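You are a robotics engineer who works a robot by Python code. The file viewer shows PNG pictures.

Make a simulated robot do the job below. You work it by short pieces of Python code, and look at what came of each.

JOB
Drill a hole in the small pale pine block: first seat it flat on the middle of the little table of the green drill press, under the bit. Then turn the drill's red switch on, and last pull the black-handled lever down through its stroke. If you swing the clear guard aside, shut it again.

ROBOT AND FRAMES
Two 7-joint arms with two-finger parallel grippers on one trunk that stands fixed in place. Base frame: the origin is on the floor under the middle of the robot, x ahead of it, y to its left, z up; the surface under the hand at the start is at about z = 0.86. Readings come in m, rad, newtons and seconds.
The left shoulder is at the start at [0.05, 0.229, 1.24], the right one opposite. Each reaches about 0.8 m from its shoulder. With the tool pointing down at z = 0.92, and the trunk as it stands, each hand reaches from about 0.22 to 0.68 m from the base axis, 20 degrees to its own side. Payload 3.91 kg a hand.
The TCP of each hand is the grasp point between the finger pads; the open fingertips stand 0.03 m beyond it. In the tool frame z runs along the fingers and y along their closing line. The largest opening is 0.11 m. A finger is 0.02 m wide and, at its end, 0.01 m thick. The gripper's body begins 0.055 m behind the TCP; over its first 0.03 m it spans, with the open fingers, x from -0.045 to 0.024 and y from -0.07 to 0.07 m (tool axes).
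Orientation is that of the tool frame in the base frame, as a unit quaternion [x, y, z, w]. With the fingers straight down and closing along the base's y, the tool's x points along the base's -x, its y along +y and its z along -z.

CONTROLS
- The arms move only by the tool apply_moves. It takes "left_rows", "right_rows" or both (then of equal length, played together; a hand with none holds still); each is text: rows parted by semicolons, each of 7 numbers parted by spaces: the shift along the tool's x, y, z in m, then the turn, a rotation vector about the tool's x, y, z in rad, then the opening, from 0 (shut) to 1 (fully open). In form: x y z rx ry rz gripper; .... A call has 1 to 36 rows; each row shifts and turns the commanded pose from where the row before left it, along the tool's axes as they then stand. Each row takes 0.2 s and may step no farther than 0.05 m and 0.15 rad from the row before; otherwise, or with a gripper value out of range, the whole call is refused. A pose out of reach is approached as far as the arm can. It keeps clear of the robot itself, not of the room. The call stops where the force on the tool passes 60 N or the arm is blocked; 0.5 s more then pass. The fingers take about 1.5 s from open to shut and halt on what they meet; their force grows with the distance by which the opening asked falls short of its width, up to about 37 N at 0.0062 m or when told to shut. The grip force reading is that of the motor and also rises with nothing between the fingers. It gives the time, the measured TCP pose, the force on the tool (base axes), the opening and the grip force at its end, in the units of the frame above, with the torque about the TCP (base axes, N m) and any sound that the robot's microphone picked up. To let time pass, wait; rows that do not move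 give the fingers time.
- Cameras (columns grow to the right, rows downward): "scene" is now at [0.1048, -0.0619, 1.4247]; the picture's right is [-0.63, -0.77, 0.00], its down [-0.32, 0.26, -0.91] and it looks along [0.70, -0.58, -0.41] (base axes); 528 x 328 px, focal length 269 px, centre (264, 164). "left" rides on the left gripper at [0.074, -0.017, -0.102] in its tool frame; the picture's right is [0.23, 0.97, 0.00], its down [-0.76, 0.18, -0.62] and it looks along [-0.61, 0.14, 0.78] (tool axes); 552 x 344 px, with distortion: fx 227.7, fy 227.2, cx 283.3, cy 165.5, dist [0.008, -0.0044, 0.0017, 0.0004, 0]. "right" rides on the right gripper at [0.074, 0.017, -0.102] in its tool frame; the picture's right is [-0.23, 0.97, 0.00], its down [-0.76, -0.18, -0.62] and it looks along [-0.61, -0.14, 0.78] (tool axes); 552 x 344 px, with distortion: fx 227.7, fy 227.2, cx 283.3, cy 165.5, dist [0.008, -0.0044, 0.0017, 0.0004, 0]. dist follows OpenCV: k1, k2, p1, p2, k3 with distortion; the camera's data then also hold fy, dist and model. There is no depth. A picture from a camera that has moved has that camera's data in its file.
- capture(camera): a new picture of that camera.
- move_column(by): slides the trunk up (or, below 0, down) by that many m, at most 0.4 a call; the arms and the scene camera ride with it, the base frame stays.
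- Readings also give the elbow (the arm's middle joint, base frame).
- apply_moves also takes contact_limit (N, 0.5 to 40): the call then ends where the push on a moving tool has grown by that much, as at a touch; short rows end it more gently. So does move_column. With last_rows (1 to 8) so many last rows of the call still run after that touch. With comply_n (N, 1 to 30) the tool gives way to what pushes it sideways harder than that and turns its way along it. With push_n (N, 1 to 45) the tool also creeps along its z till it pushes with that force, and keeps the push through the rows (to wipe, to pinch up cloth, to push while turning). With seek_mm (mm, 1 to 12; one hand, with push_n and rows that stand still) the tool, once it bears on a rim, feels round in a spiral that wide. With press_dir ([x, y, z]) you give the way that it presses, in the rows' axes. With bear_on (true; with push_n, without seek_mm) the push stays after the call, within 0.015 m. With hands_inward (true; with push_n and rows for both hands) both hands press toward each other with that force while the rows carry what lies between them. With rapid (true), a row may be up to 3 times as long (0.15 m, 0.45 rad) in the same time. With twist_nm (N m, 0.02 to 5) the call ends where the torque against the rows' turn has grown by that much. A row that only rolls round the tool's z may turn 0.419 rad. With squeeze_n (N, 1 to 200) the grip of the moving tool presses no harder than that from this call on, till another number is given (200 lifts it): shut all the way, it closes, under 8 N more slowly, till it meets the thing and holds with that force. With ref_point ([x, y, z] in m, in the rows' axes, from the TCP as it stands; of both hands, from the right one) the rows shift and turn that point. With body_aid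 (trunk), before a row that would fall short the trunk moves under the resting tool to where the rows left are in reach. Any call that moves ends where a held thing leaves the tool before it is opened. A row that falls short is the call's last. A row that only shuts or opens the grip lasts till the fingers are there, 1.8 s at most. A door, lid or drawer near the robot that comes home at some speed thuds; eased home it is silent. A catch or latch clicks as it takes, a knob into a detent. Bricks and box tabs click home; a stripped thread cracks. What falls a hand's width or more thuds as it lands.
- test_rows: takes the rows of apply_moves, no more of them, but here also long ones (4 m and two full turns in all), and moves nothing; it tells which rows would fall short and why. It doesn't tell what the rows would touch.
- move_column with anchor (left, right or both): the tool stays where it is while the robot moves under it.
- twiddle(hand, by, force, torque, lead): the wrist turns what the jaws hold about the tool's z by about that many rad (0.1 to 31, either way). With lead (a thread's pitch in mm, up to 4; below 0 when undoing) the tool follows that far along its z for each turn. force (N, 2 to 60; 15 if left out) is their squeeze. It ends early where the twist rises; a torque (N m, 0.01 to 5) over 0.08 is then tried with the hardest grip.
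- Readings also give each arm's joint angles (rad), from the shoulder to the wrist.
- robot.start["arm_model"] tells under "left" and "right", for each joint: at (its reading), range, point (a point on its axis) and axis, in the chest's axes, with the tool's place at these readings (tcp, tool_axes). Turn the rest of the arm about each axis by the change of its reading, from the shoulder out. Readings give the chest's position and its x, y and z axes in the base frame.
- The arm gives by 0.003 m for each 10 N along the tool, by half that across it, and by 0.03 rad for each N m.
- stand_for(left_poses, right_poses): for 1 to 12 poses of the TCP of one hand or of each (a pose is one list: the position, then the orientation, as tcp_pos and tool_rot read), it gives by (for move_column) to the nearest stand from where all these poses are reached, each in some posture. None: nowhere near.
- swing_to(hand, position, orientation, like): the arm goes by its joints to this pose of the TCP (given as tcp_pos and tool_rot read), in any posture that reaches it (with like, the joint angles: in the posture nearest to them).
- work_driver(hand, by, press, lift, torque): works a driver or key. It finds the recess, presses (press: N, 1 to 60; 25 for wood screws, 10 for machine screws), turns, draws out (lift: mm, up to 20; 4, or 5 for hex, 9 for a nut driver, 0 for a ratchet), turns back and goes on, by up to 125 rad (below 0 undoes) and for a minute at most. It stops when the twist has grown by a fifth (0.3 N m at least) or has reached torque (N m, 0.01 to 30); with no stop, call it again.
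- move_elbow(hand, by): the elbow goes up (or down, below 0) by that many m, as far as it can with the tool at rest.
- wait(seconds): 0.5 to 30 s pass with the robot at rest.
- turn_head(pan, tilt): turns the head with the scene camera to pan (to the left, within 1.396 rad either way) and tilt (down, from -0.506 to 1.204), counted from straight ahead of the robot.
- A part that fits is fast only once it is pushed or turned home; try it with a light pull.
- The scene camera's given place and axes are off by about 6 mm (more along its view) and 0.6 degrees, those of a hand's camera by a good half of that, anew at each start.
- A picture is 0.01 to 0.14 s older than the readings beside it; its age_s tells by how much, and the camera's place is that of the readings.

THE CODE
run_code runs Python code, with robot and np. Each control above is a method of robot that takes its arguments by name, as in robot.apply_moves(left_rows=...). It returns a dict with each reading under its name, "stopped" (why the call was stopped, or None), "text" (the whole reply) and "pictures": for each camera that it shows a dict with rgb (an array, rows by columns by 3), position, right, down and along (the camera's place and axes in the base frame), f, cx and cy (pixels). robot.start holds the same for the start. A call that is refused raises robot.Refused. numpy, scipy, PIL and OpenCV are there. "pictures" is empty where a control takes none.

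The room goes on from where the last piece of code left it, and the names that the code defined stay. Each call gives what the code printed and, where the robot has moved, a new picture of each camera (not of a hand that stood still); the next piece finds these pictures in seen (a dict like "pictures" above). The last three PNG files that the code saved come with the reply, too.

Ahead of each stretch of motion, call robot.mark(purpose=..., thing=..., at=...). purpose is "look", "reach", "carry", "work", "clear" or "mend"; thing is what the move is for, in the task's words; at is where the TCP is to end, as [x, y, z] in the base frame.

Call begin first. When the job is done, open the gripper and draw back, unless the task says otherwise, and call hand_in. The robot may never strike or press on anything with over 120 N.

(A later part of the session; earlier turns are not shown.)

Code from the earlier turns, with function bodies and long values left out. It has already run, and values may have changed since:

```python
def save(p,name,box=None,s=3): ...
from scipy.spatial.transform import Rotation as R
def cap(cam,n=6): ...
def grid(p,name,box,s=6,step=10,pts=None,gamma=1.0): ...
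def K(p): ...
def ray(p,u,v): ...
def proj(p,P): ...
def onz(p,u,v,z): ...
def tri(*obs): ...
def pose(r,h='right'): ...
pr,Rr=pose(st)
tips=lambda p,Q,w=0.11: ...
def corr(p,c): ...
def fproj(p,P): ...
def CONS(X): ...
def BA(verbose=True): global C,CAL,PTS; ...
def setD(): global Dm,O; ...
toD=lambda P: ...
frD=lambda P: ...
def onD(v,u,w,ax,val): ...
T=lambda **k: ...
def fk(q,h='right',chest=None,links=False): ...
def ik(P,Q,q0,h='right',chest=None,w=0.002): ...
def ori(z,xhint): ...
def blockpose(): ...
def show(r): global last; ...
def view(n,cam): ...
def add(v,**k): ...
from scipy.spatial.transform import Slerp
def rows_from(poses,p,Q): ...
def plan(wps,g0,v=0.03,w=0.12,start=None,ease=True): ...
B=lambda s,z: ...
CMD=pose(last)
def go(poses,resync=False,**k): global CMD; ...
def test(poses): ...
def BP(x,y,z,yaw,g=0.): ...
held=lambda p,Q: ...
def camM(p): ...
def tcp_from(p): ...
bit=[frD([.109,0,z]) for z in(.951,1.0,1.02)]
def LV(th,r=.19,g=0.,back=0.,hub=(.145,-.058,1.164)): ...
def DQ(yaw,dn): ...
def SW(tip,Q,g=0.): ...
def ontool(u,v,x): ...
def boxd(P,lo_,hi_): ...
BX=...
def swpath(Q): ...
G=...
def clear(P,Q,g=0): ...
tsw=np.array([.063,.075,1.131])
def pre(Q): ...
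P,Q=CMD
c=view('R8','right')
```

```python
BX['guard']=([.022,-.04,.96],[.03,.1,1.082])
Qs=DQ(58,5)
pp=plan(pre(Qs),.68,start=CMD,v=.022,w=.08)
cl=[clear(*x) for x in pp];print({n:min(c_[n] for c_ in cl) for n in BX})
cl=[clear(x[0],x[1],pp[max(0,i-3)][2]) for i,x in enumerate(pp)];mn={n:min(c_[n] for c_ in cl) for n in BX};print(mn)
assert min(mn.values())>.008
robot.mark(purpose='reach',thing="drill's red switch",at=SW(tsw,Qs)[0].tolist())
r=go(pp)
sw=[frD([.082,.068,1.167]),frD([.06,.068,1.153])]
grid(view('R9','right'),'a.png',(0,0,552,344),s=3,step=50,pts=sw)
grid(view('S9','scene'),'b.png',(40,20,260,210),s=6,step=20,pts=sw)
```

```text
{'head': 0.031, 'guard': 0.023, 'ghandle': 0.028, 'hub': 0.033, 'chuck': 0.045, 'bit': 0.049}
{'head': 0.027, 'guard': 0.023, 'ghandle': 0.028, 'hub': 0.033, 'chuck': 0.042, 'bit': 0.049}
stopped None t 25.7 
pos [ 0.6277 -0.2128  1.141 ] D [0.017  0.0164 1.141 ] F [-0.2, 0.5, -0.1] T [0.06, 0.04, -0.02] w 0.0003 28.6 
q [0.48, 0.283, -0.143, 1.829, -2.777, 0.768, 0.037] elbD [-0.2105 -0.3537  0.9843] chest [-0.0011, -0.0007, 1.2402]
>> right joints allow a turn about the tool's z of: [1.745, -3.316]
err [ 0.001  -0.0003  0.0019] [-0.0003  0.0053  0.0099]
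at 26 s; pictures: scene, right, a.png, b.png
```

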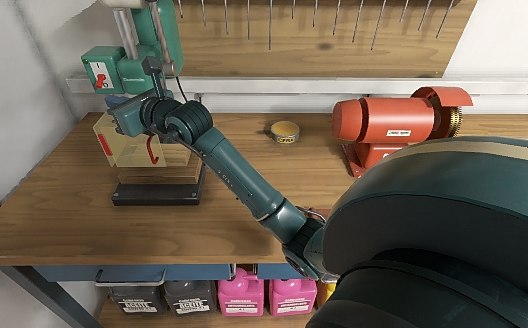

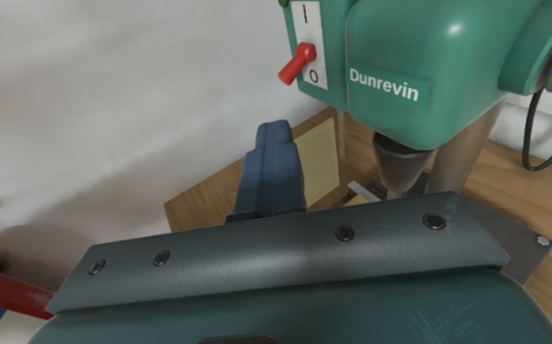

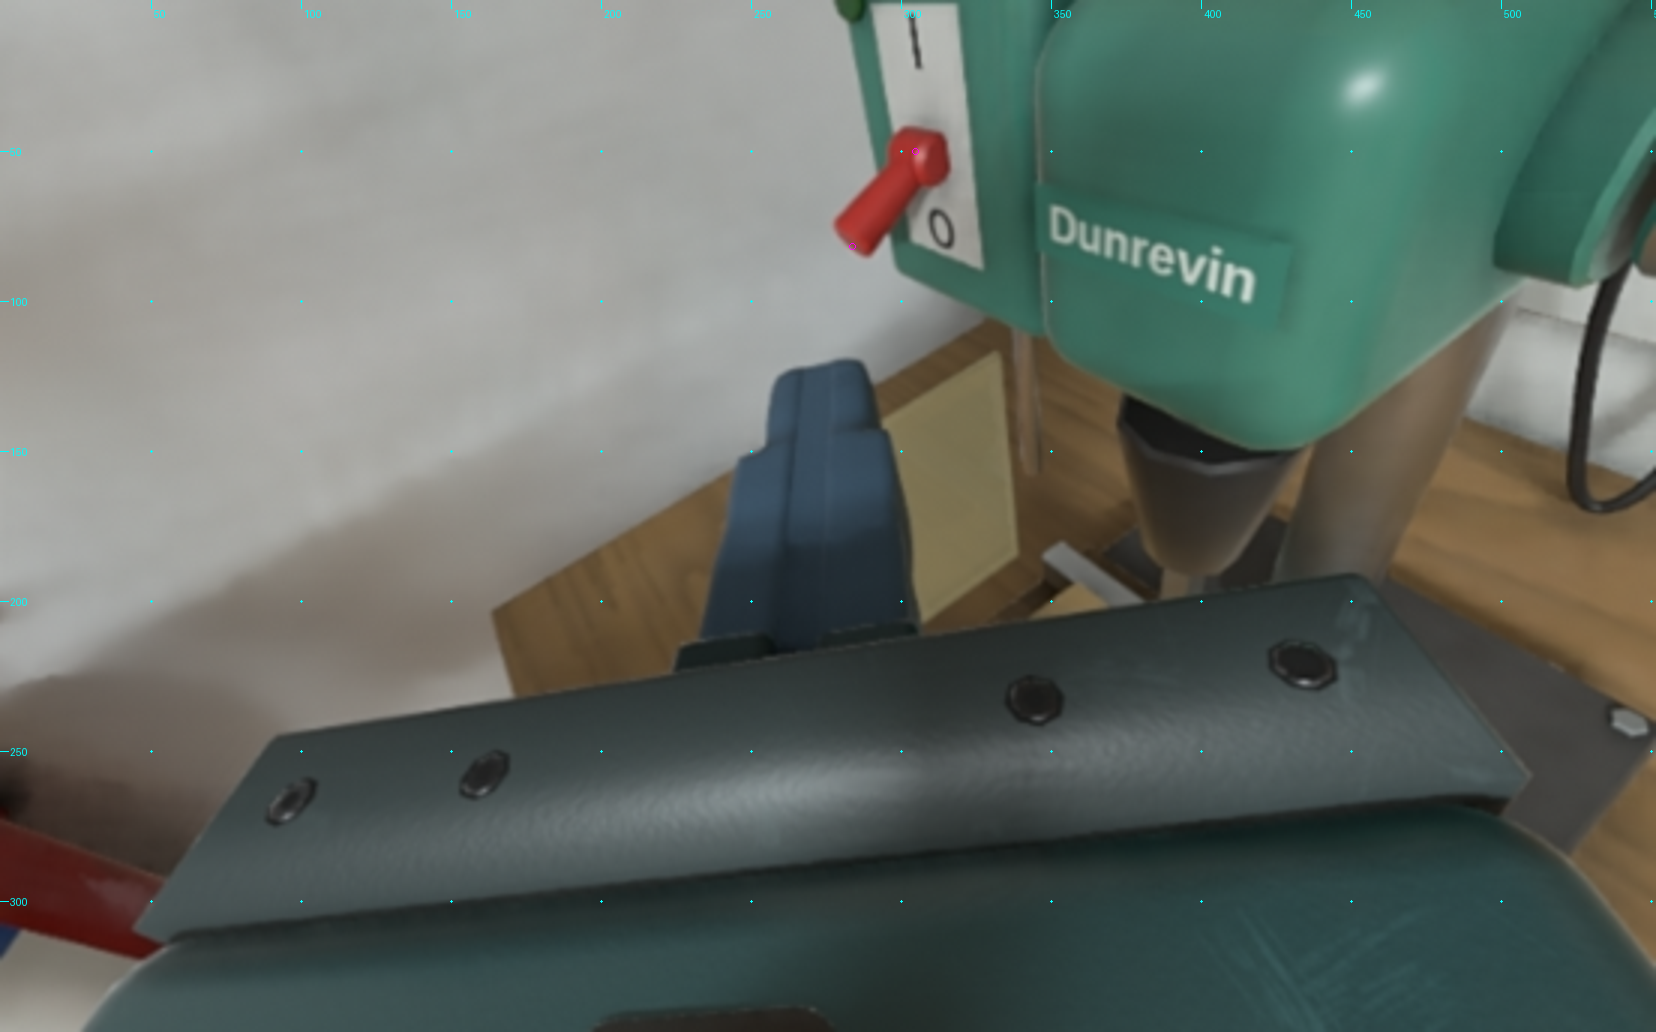

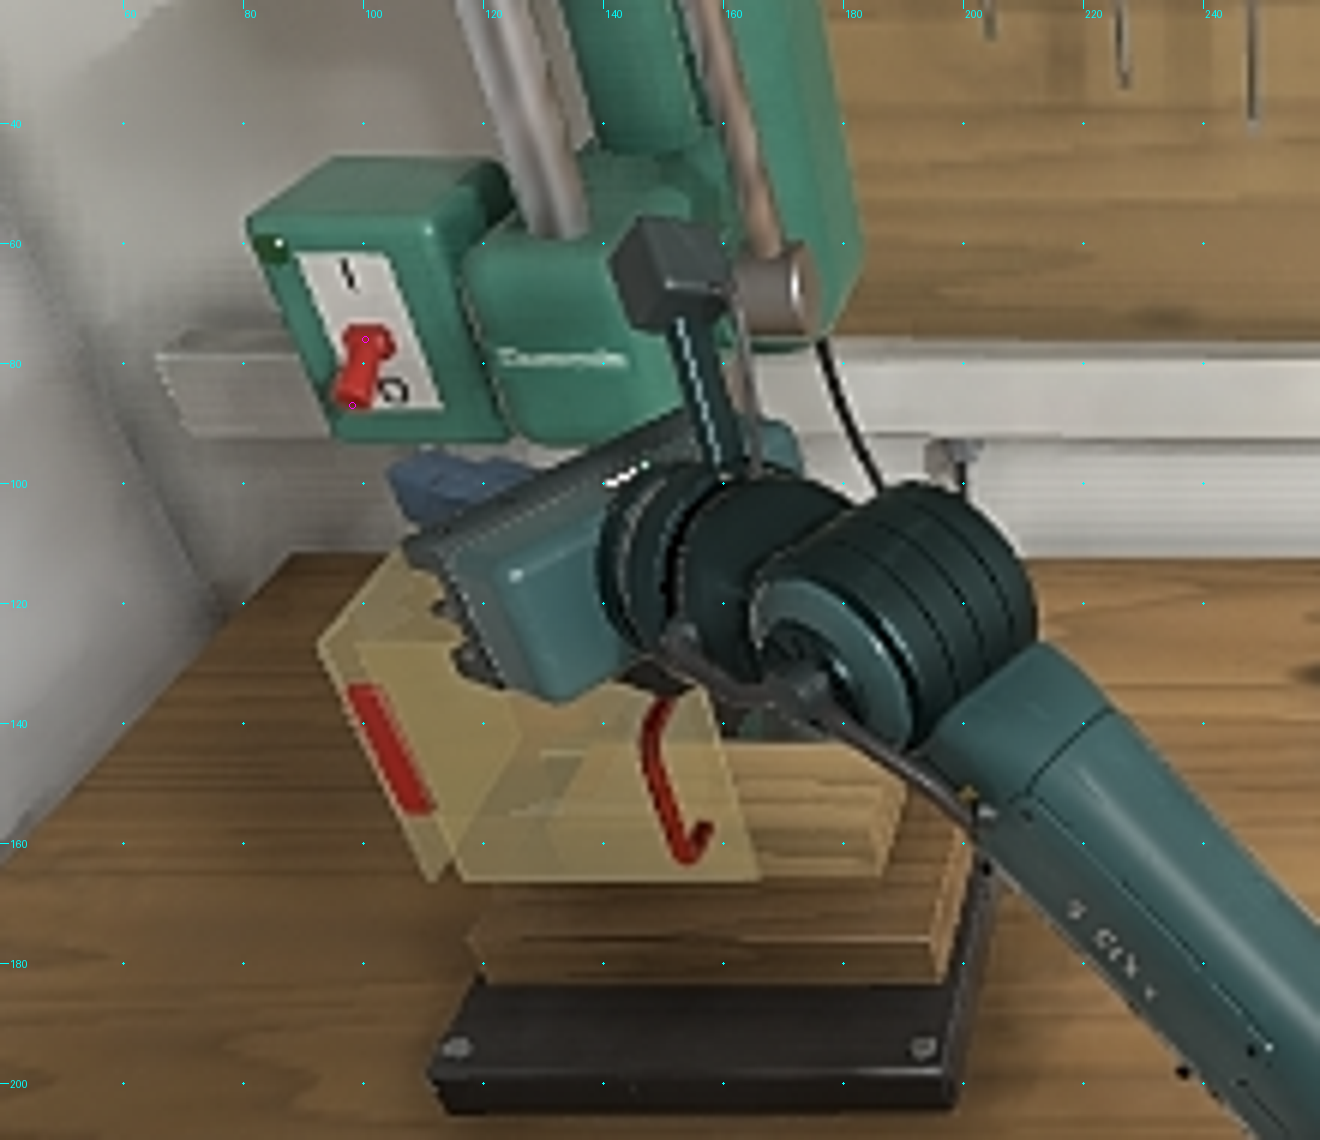

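```python
print(T(R9=(284,79),S9=(98,85)),T(R9=(305.5,51),S9=(101,76.5)),T(R9=(327,89),S9=(113.3,87.3)))
t1=np.array([.064,.075,1.134])
pp=plan([SW(t1,Qs),SW(t1+[0,0,.012],Qs),SW(t1+[0,0,.032],Qs)],0.,start=CMD,v=.005,ease=False)
test(pp)
robot.mark(purpose='work',thing="drill's red switch",at=pp[-1][0].tolist())
r=go(pp,contact_limit=12)
p,Q=pose(r);print('tip',toD(p+Q.apply([0,0,.03])))
grid(view('R10','right'),'a.png',(0,0,552,344),s=3,step=50,pts=sw)
grid(view('S10','scene'),'b.png',(40,20,260,210),s=6,step=20,pts=sw)
```

```text
(array([0.0602, 0.0668, 1.1564]), [0.0011, 0.0011]) (array([0.0821, 0.0671, 1.1663]), [0.0001, 0.0001]) (array([0.0852, 0.0516, 1.1405]), [0.0003, 0.0003])
every row is in reach
stopped None t 29.8 
pos [ 0.6726 -0.2104  1.1648] D [0.047  0.0499 1.1648] F [-3.6, -0.8, -7.7] T [-0.02, 0.19, -0.01] w 0.0003 28.9 
q [0.649, 0.251, -0.169, 1.651, -2.768, 0.777, 0.016] elbD [-0.1896 -0.3167  1.01  ] chest [-0.0009, -0.0011, 1.2401]
>> right joints allow a turn about the tool's z of: [1.745, -3.665]
>> heard: click
err [-0.0007  0.001  -0.0038] [-0.0006  0.0151 -0.003 ]
tip [0.0629 0.0751 1.1617]
at 30 s; pictures: scene, right, a.png, b.png
```

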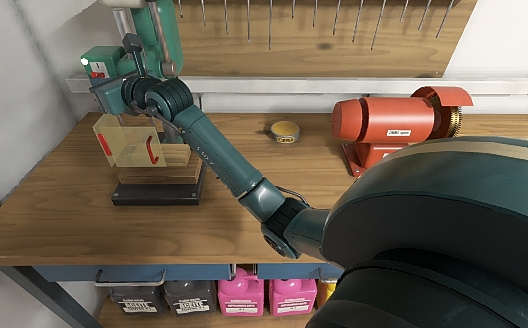

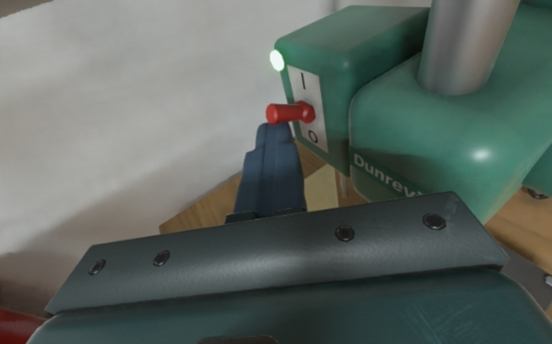

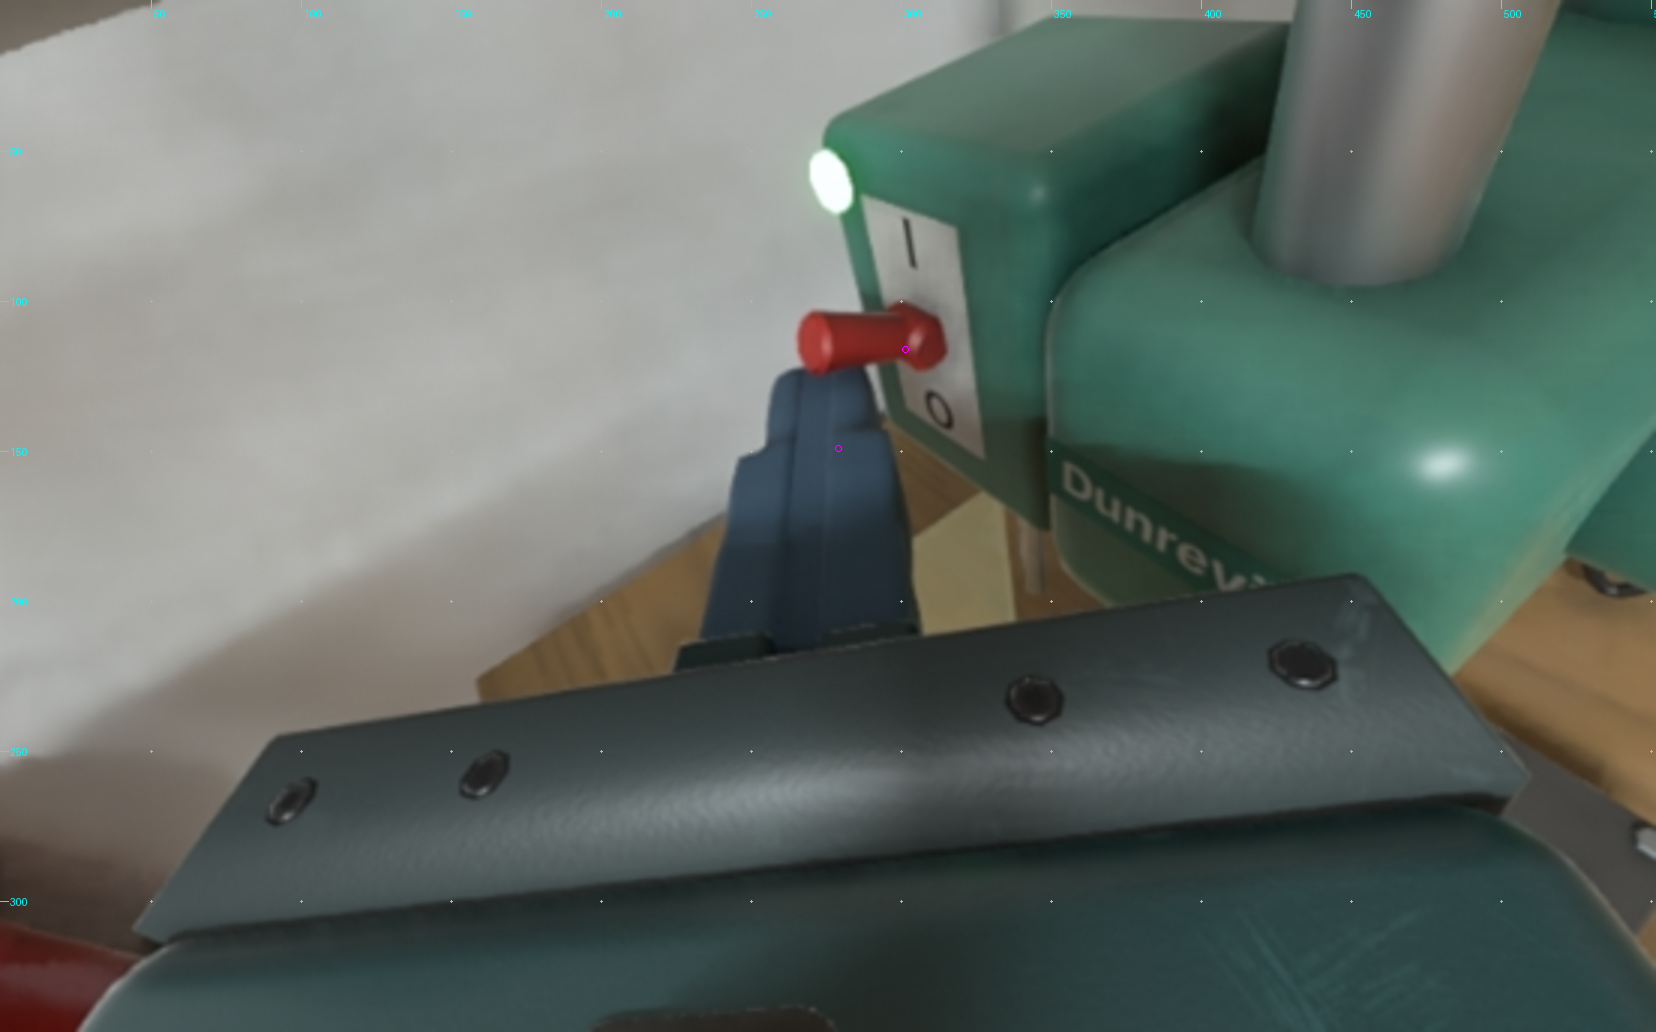

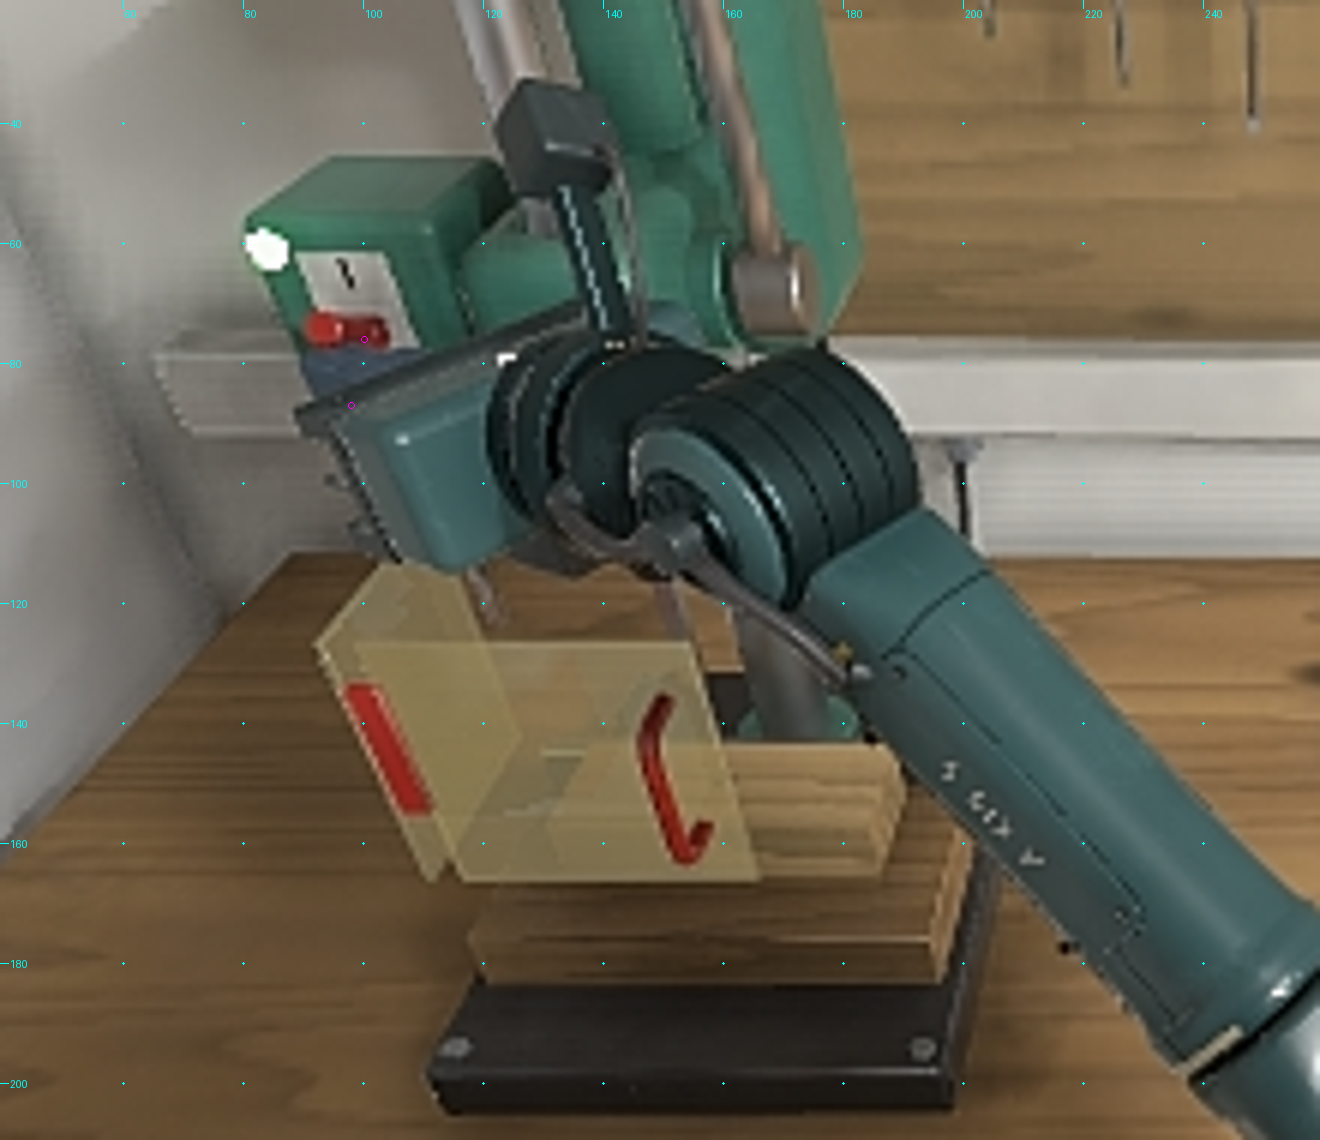

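```python
print('rod base',T(S0=(207.8,156),R0=(341,186)),'hub end',T(S0=(212.3,160.5),R0=(335.5,181),S6=(174,66.5)))
print('cover',onD('S0',196,100,0,.095),onD('S0',158,100,0,.09),onD('S0',178,89,0,.1))
BX['cover']=([.07,-.04,1.285],[.35,.04,1.345]);BX['handle']=([.095,-.071,1.29],[.14,-.045,1.405])
pp=plan([(frD([.022,.02,1.168]),Qs,0.),(frD([.012,-.07,1.23]),DQ(70,3),.2),(frD([.065,-.128,1.32]),DQ(85,0)*R.from_euler('z',-6,degrees=True),.5),LV(9,.20,.55,.07)],0.,start=CMD,v=.024,w=.08)
cl=[clear(*x) for x in pp[2:]];mn={n:min(c_[n] for c_ in cl) for n in BX};print(mn);test(pp)
assert min(mn.values())>.008
robot.mark(purpose='reach',thing='black-handled lever',at=LV(9,.20,.55,.012)[0].tolist())
r=go(pp)
lv=[LV(9,x)[0] for x in(0,.137,.2,.237)]
grid(view('R11','right'),'a.png',(0,0,552,344),s=3,step=50,pts=lv)
grid(view('S11','scene'),'b.png',(60,0,220,130),s=8,step=10,pts=lv)
```

```text
rod base (array([ 0.1413, -0.0587,  1.1765]), [0.0013, 0.0013]) hub end (array([ 0.1439, -0.0696,  1.1638]), [0.0008, 0.0001, 0.0007])
cover [ 0.095  -0.058   1.3217] [0.09   0.0227 1.32  ] [ 0.1    -0.0195  1.3424]
{'head': 0.035, 'guard': 0.048, 'ghandle': 0.068, 'hub': 0.026, 'chuck': 0.059, 'bit': 0.114, 'cover': 0.032, 'handle': 0.019}
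every row is in reach
stopped None t 33.6 
pos [ 0.5941 -0.3832  1.3628] D [ 0.1141 -0.1276  1.3628] F [-0.5, -0.5, -0.1] T [-0.01, -0.01, 0.04] w 0.0596 0.0 
q [1.089, 0.757, -0.003, 1.26, -1.435, 1.264, -0.838] elbD [-0.0772 -0.407   1.1529] chest [-0.0013, -0.0007, 1.2402]
>> right joints allow a turn about the tool's z of: [3.84, -2.094]
err [ 0.0006 -0.      0.0013] [-0.0021  0.0031  0.0046]
at 34 s; pictures: scene, right, a.png, b.png
```

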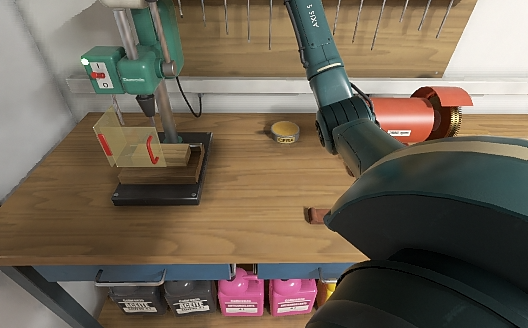

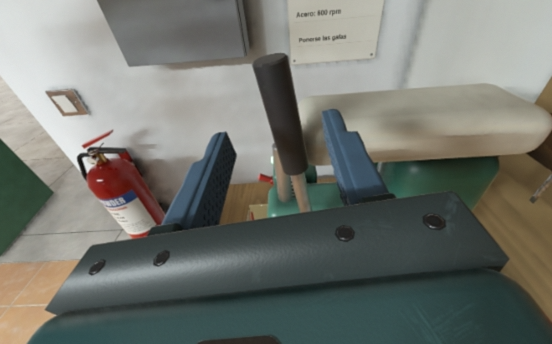

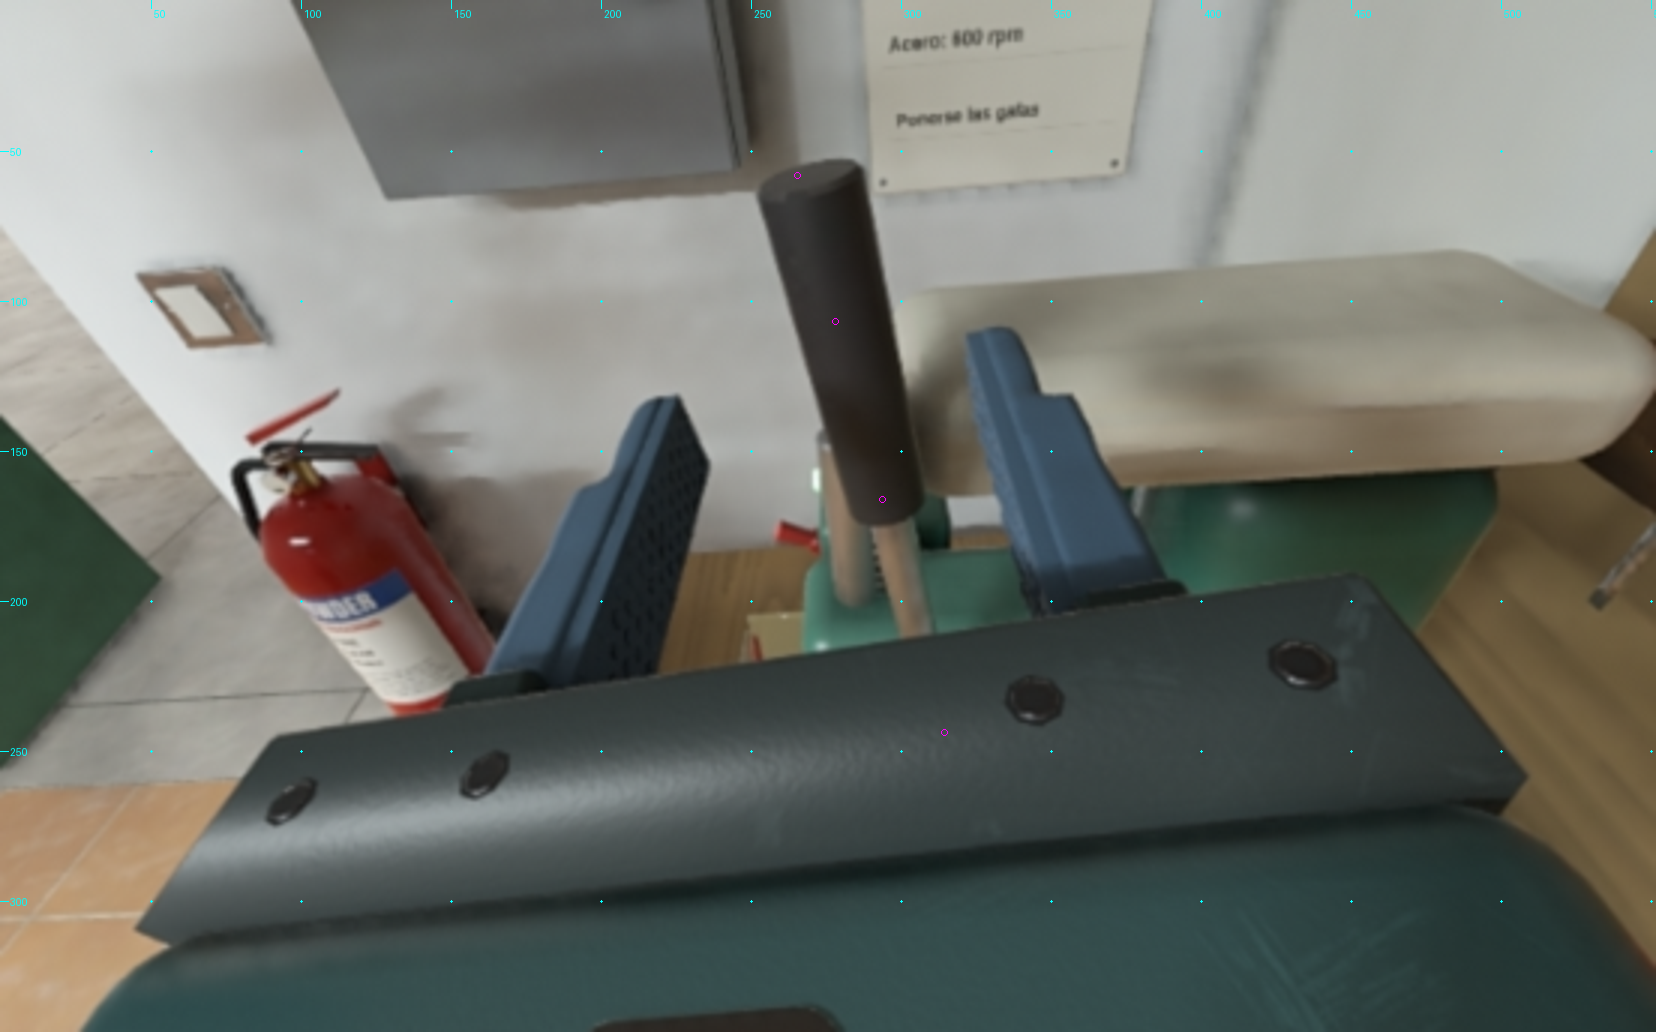

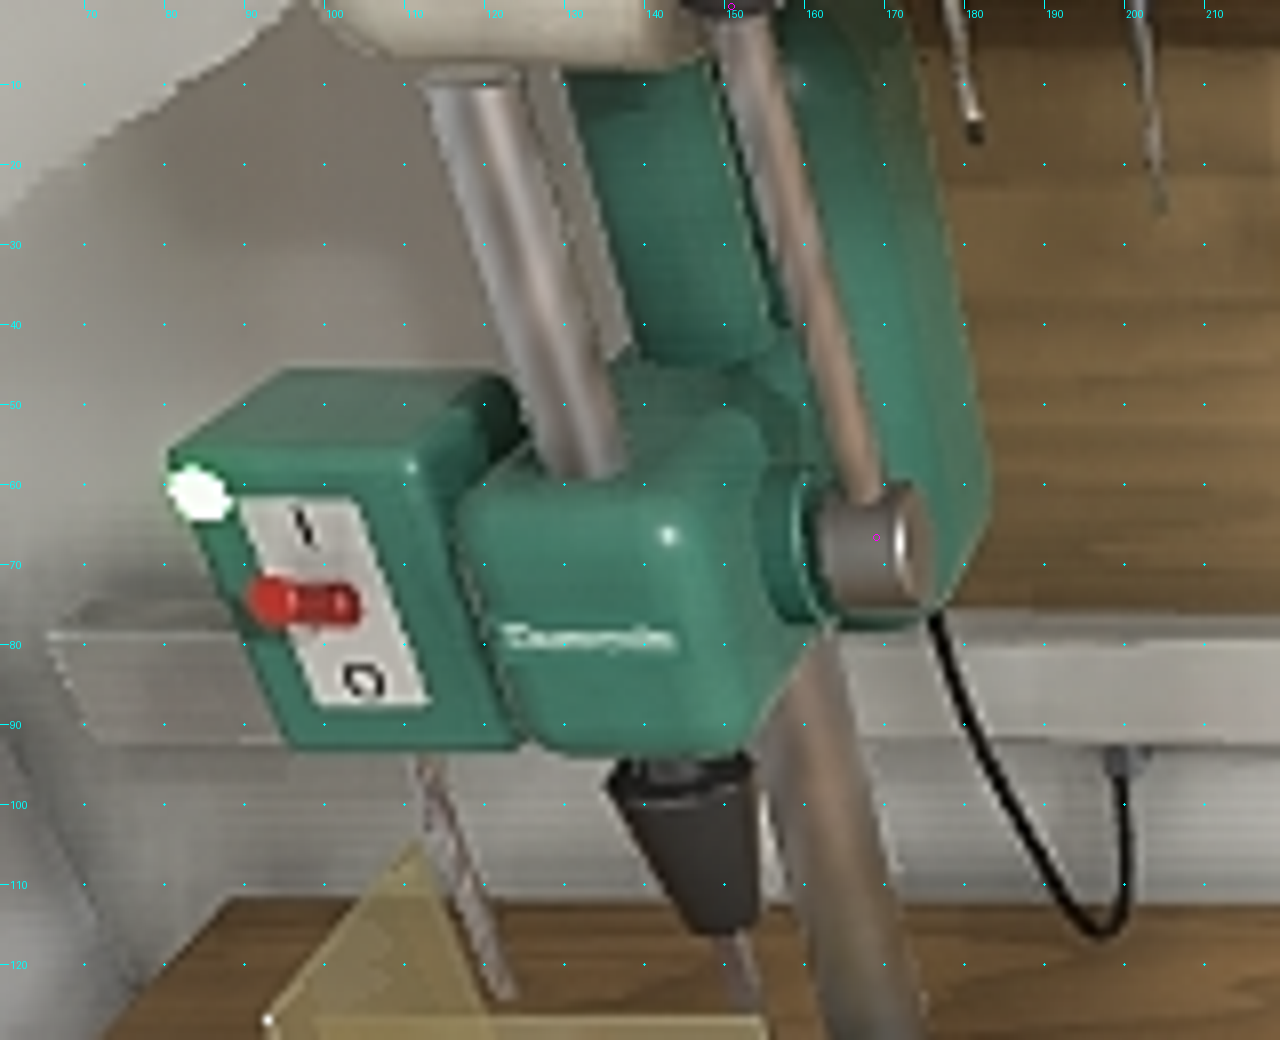

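```python
top=T(S0=(195.3,60.3),R11=(270,60));bot=T(S0=(201.5,107.3),R11=(294.3,168));print(top,bot,onD('R11',304.7,210,1,-.058))
d=top[0]-bot[0];th0=np.degrees(np.arctan2(-d[0],d[2]));print(th0,top[0]+d*(1.163-top[0][2])/d[2])
print('hub',onD('S11',174.3,66.8,0,.147),onD('S11',172.3,59.5,0,.147),onD('S11',174.5,74.5,0,.145))
HUB=(.147,-.058,1.163)
L=lambda th,g=0.,back=.010,r=.203:LV(th,r,g,back,HUB)
pp=plan([L(9,.55)],.55,start=CMD,v=.02)
test(pp+[L(t) for t in np.arange(13,122,4)])
q=np.array(last['right_joint angles'])
for th in (9,30,50,70,90,100,110,120):
    q,e=ik(*L(th)[:2],q);print(th,q.round(2),round(e,4),toD(fk(q,links=True)[2][3]),clear(*L(th,.22)))
```

```text
(array([ 0.111 , -0.0585,  1.3979]), [0.0011, 0.0011]) (array([ 0.1239, -0.0598,  1.2995]), [0.0009, 0.0009]) [ 0.1333 -0.058   1.2334]
7.463171506826795 [ 0.1418 -0.0616  1.163 ]
hub [ 0.147  -0.0694  1.1631] [ 0.147  -0.0682  1.1797] [ 0.145  -0.0668  1.1457]
right hand would fall short: row 33, 34 (row 33: joint 7 at its end (1 is at the shoulder); short by 0.004 m and 0.017 rad; another posture of the arm reaches the last pose; with body_aid the robot looks for a place from which the rows are in reach)
9 [ 1.18  0.65 -0.1   1.17 -1.52  1.19 -0.86] 0.0 [-0.0805 -0.3681  1.1638] {'head': 0.135, 'guard': 0.246, 'ghandle': 0.268, 'hub': 0.0, 'chuck': 0.217, 'bit': 0.279, 'cover': 0.005, 'handle': 0.0}
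30 [ 0.94  0.68 -0.04  1.57 -1.57  1.1  -1.01] 0.0 [-0.0963 -0.3954  1.1123] {'head': 0.119, 'guard': 0.207, 'ghandle': 0.229, 'hub': 0.051, 'chuck': 0.195, 'bit': 0.257, 'cover': 0.0, 'handle': 0.021}
50 [ 0.7   0.68  0.    1.83 -1.64  1.   -1.26] 0.0 [-0.121  -0.4219  1.0681] {'head': 0.11, 'guard': 0.166, 'ghandle': 0.184, 'hub': 0.081, 'chuck': 0.174, 'bit': 0.23, 'cover': 0.057, 'handle': 0.062}
70 [ 0.46  0.65  0.03  1.99 -1.68  0.89 -1.64] 0.0 [-0.1556 -0.4487  1.0287] {'head': 0.112, 'guard': 0.124, 'ghandle': 0.137, 'hub': 0.119, 'chuck': 0.155, 'bit': 0.201, 'cover': 0.099, 'handle': 0.095}
90 [ 0.27  0.6   0.04  2.   -1.64  0.8  -2.17] 0.0 [-0.1945 -0.4677  0.998 ] {'head': 0.124, 'guard': 0.09, 'ghandle': 0.089, 'hub': 0.145, 'chuck': 0.137, 'bit': 0.171, 'cover': 0.133, 'handle': 0.138}
100 [ 0.2   0.55  0.05  1.95 -1.59  0.79 -2.49] 0.0 [-0.2121 -0.4702  0.9862] {'head': 0.118, 'guard': 0.066, 'ghandle': 0.056, 'hub': 0.143, 'chuck': 0.128, 'bit': 0.155, 'cover': 0.154, 'handle': 0.159}
110 [ 0.17  0.5   0.06  1.87 -1.53  0.8  -2.83] 0.0 [-0.2264 -0.4661  0.9764] {'head': 0.114, 'guard': 0.049, 'ghandle': 0.024, 'hub': 0.141, 'chuck': 0.116, 'bit': 0.136, 'cover': 0.174, 'handle': 0.18}
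120 [ 0.16  0.47  0.07  1.81 -1.57  0.82 -3.  ] 0.0141 [-0.2325 -0.4608  0.9718] {'head': 0.112, 'guard': 0.031, 'ghandle': 0.003, 'hub': 0.14, 'chuck': 0.099, 'bit': 0.118, 'cover': 0.195, 'handle': 0.201}
at 34 s; pictures: scene
```

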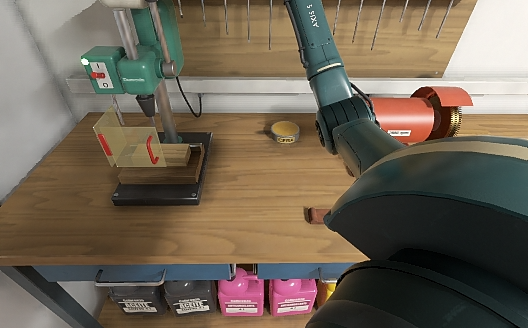

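```python
print('cover',onD('R11',400,88.5,2,1.342),onD('R11',400,161,2,1.30),onD('R11',299,110,1,0))
HUB=(.1455,-.059,1.163)
L=lambda th,g=0.,back=.014,r=.205:LV(th,r,g,back,HUB)
pp=plan([L(8.4,.42)],.55,start=CMD,v=.018)
r=go(pp+[L(8.4,0.)])
grid(view('R12','right'),'a.png',(0,0,552,344),s=2,step=50)
```

```text
cover [0.24   0.0095 1.342 ] [ 0.223  -0.0601  1.3   ] [ 0.1327 -0.      1.3297]
stopped None t 35.8 
pos [ 0.6358 -0.3451  1.3673] D [ 0.1165 -0.0712  1.3673] F [-0.5, 1.1, 0.8] T [-0.05, -0.03, 0.04] w 0.0249 37.0 
q [1.192, 0.658, -0.105, 1.157, -1.499, 1.203, -0.852] elbD [-0.0815 -0.3684  1.1684] chest [-0.0013, -0.0006, 1.2402]
>> right joints allow a turn about the tool's z of: [3.84, -2.094]
err [0.002  0.0006 0.0015] [-0.0013  0.0054  0.0072]
at 36 s; pictures: scene, right, a.png
```

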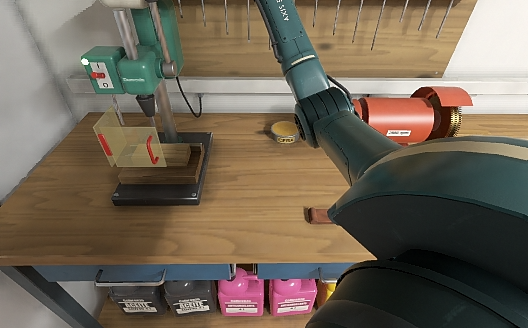

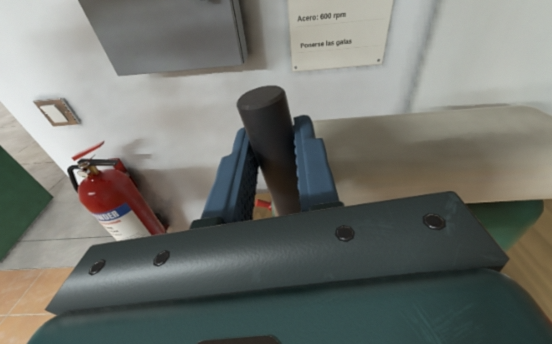

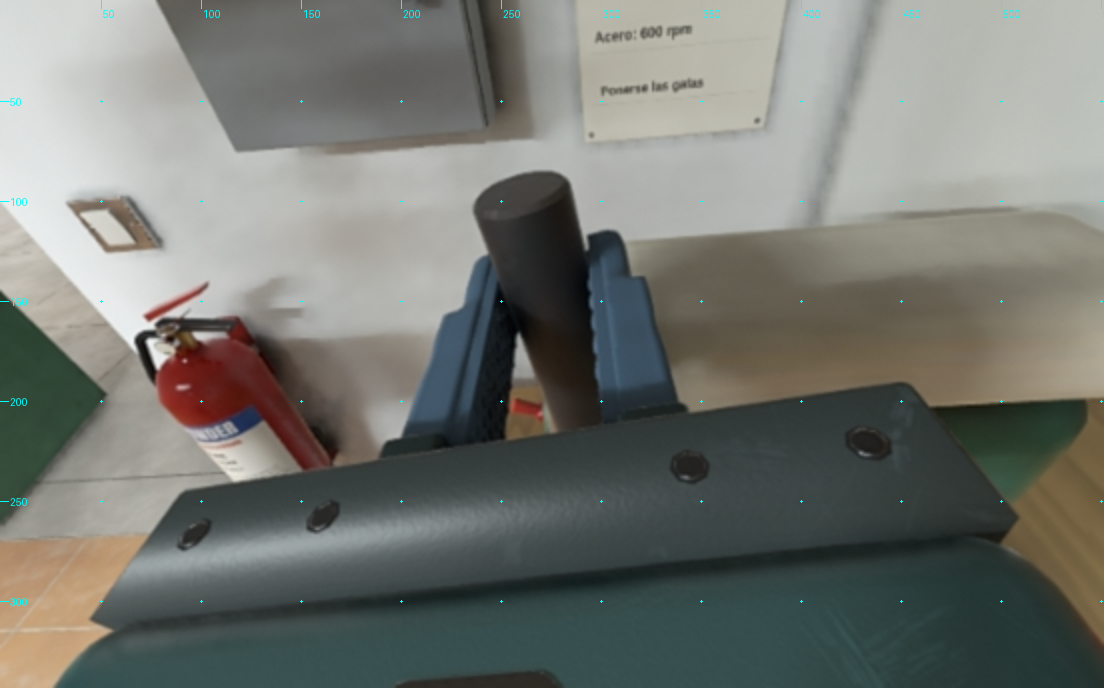

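```python
def lev(r):
    p=toD(r['right_tcp_pos'])-HUB;th=np.arctan2(-p[0],p[2]);F=Dm.T@r['right_ft_force'];Tq=Dm.T@r['right_ft_torque']
    u=np.array([-np.sin(th),0,np.cos(th)]);t=np.array([-np.cos(th),0,-np.sin(th)])
    print('angle %.1f r %.4f Ft %.1f Fr %.1f Fy %.1f Ty %.2f'%(np.degrees(th),np.hypot(p[0],p[2]),F@t,F@u,F[1],Tq[1]))
robot.mark(purpose='work',thing='black-handled lever',at=L(95)[0].tolist())
r=go([L(t) for t in [9.5,11.5]+list(np.arange(14.5,42,3))+[43]]);lev(r)
grid(view('S13','scene'),'a.png',(60,0,230,190),s=7,step=10,pts=[frD([.109,0,z]) for z in np.arange(1.28,1.2,-.01)])
```

```text
stopped None t 38.9 
pos [ 0.558  -0.2675  1.3144] D [ 0.0067 -0.0716  1.3144] F [0.3, 1.8, 3.4] T [0.07, 0.14, 0.11] w 0.0249 37.6 
q [0.78, 0.703, -0.014, 1.768, -1.604, 1.025, -1.131] elbD [-0.1095 -0.4152  1.0877] chest [-0.0014, -0.0005, 1.2397]
>> right joints allow a turn about the tool's z of: [4.189, -1.745]
err [0.0016 0.0003 0.0015] [ 0.0037  0.0074 -0.0005]
angle 42.5 r 0.2054 Ft -1.5 Fr 3.2 Fy 1.5 Ty 0.15
at 39 s; pictures: scene, right, a.png
```

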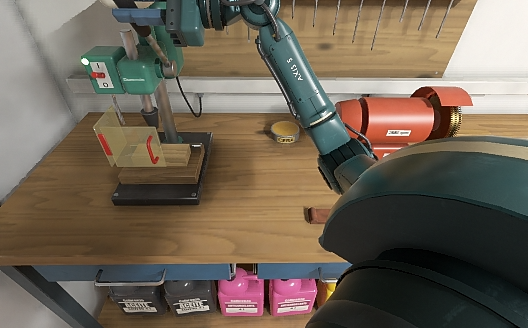

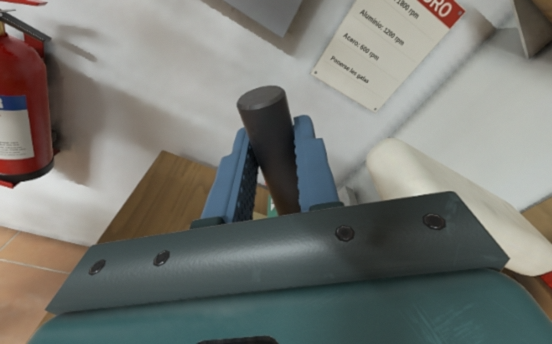

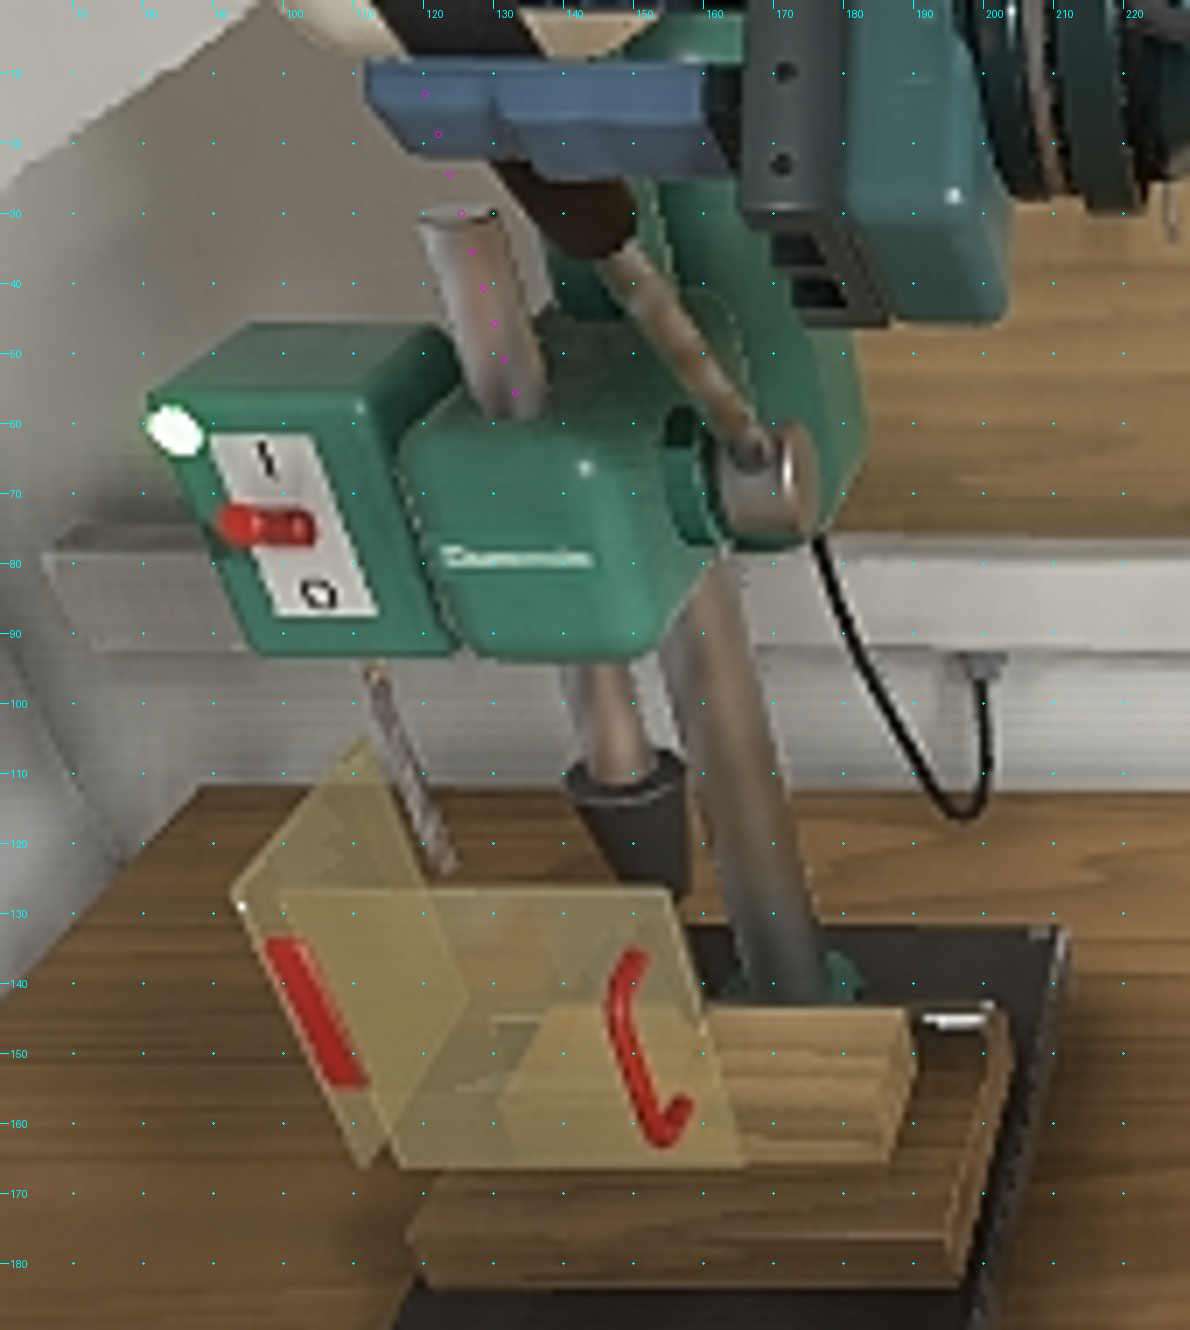

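```python
r=go([L(t) for t in np.arange(45,100,2)],contact_limit=18);lev(r)
grid(view('S14','scene'),'a.png',(60,0,260,220),s=6,step=10,pts=[frD([.109,0,z]) for z in np.arange(1.28,1.19,-.01)])
```

```text
stopped stopped in row 24 (right hand): the force on the tool changed by as much as was asked; the commanded pose now lies on the row's line, as far along as the tool got t 46.4 
pos [ 0.5116 -0.2201  1.1843] D [-0.0597 -0.0711  1.1843] F [2.9, 1.4, 15.1] T [0.52, 0.64, -0.09] w 0.0253 37.2 
q [0.281, 0.618, 0.051, 2.037, -1.662, 0.789, -2.028] elbD [-0.187  -0.4702  1.0038] chest [-0.0004, -0.0003, 1.2394]
>> right joints allow a turn about the tool's z of: [5.411, -0.873]
>> heard: thud
>> stopped in row 24 (right hand): the force on the tool changed by as much as was asked; the commanded pose now lies on the row's line, as far along as the tool got
err [-0.0006  0.0032  0.0534] [ 0.182   0.15   -0.0078]
angle 84.1 r 0.2063 Ft -15.1 Fr 0.5 Fy 3.0 Ty 0.82
at 46 s; pictures: scene, right, a.png
```

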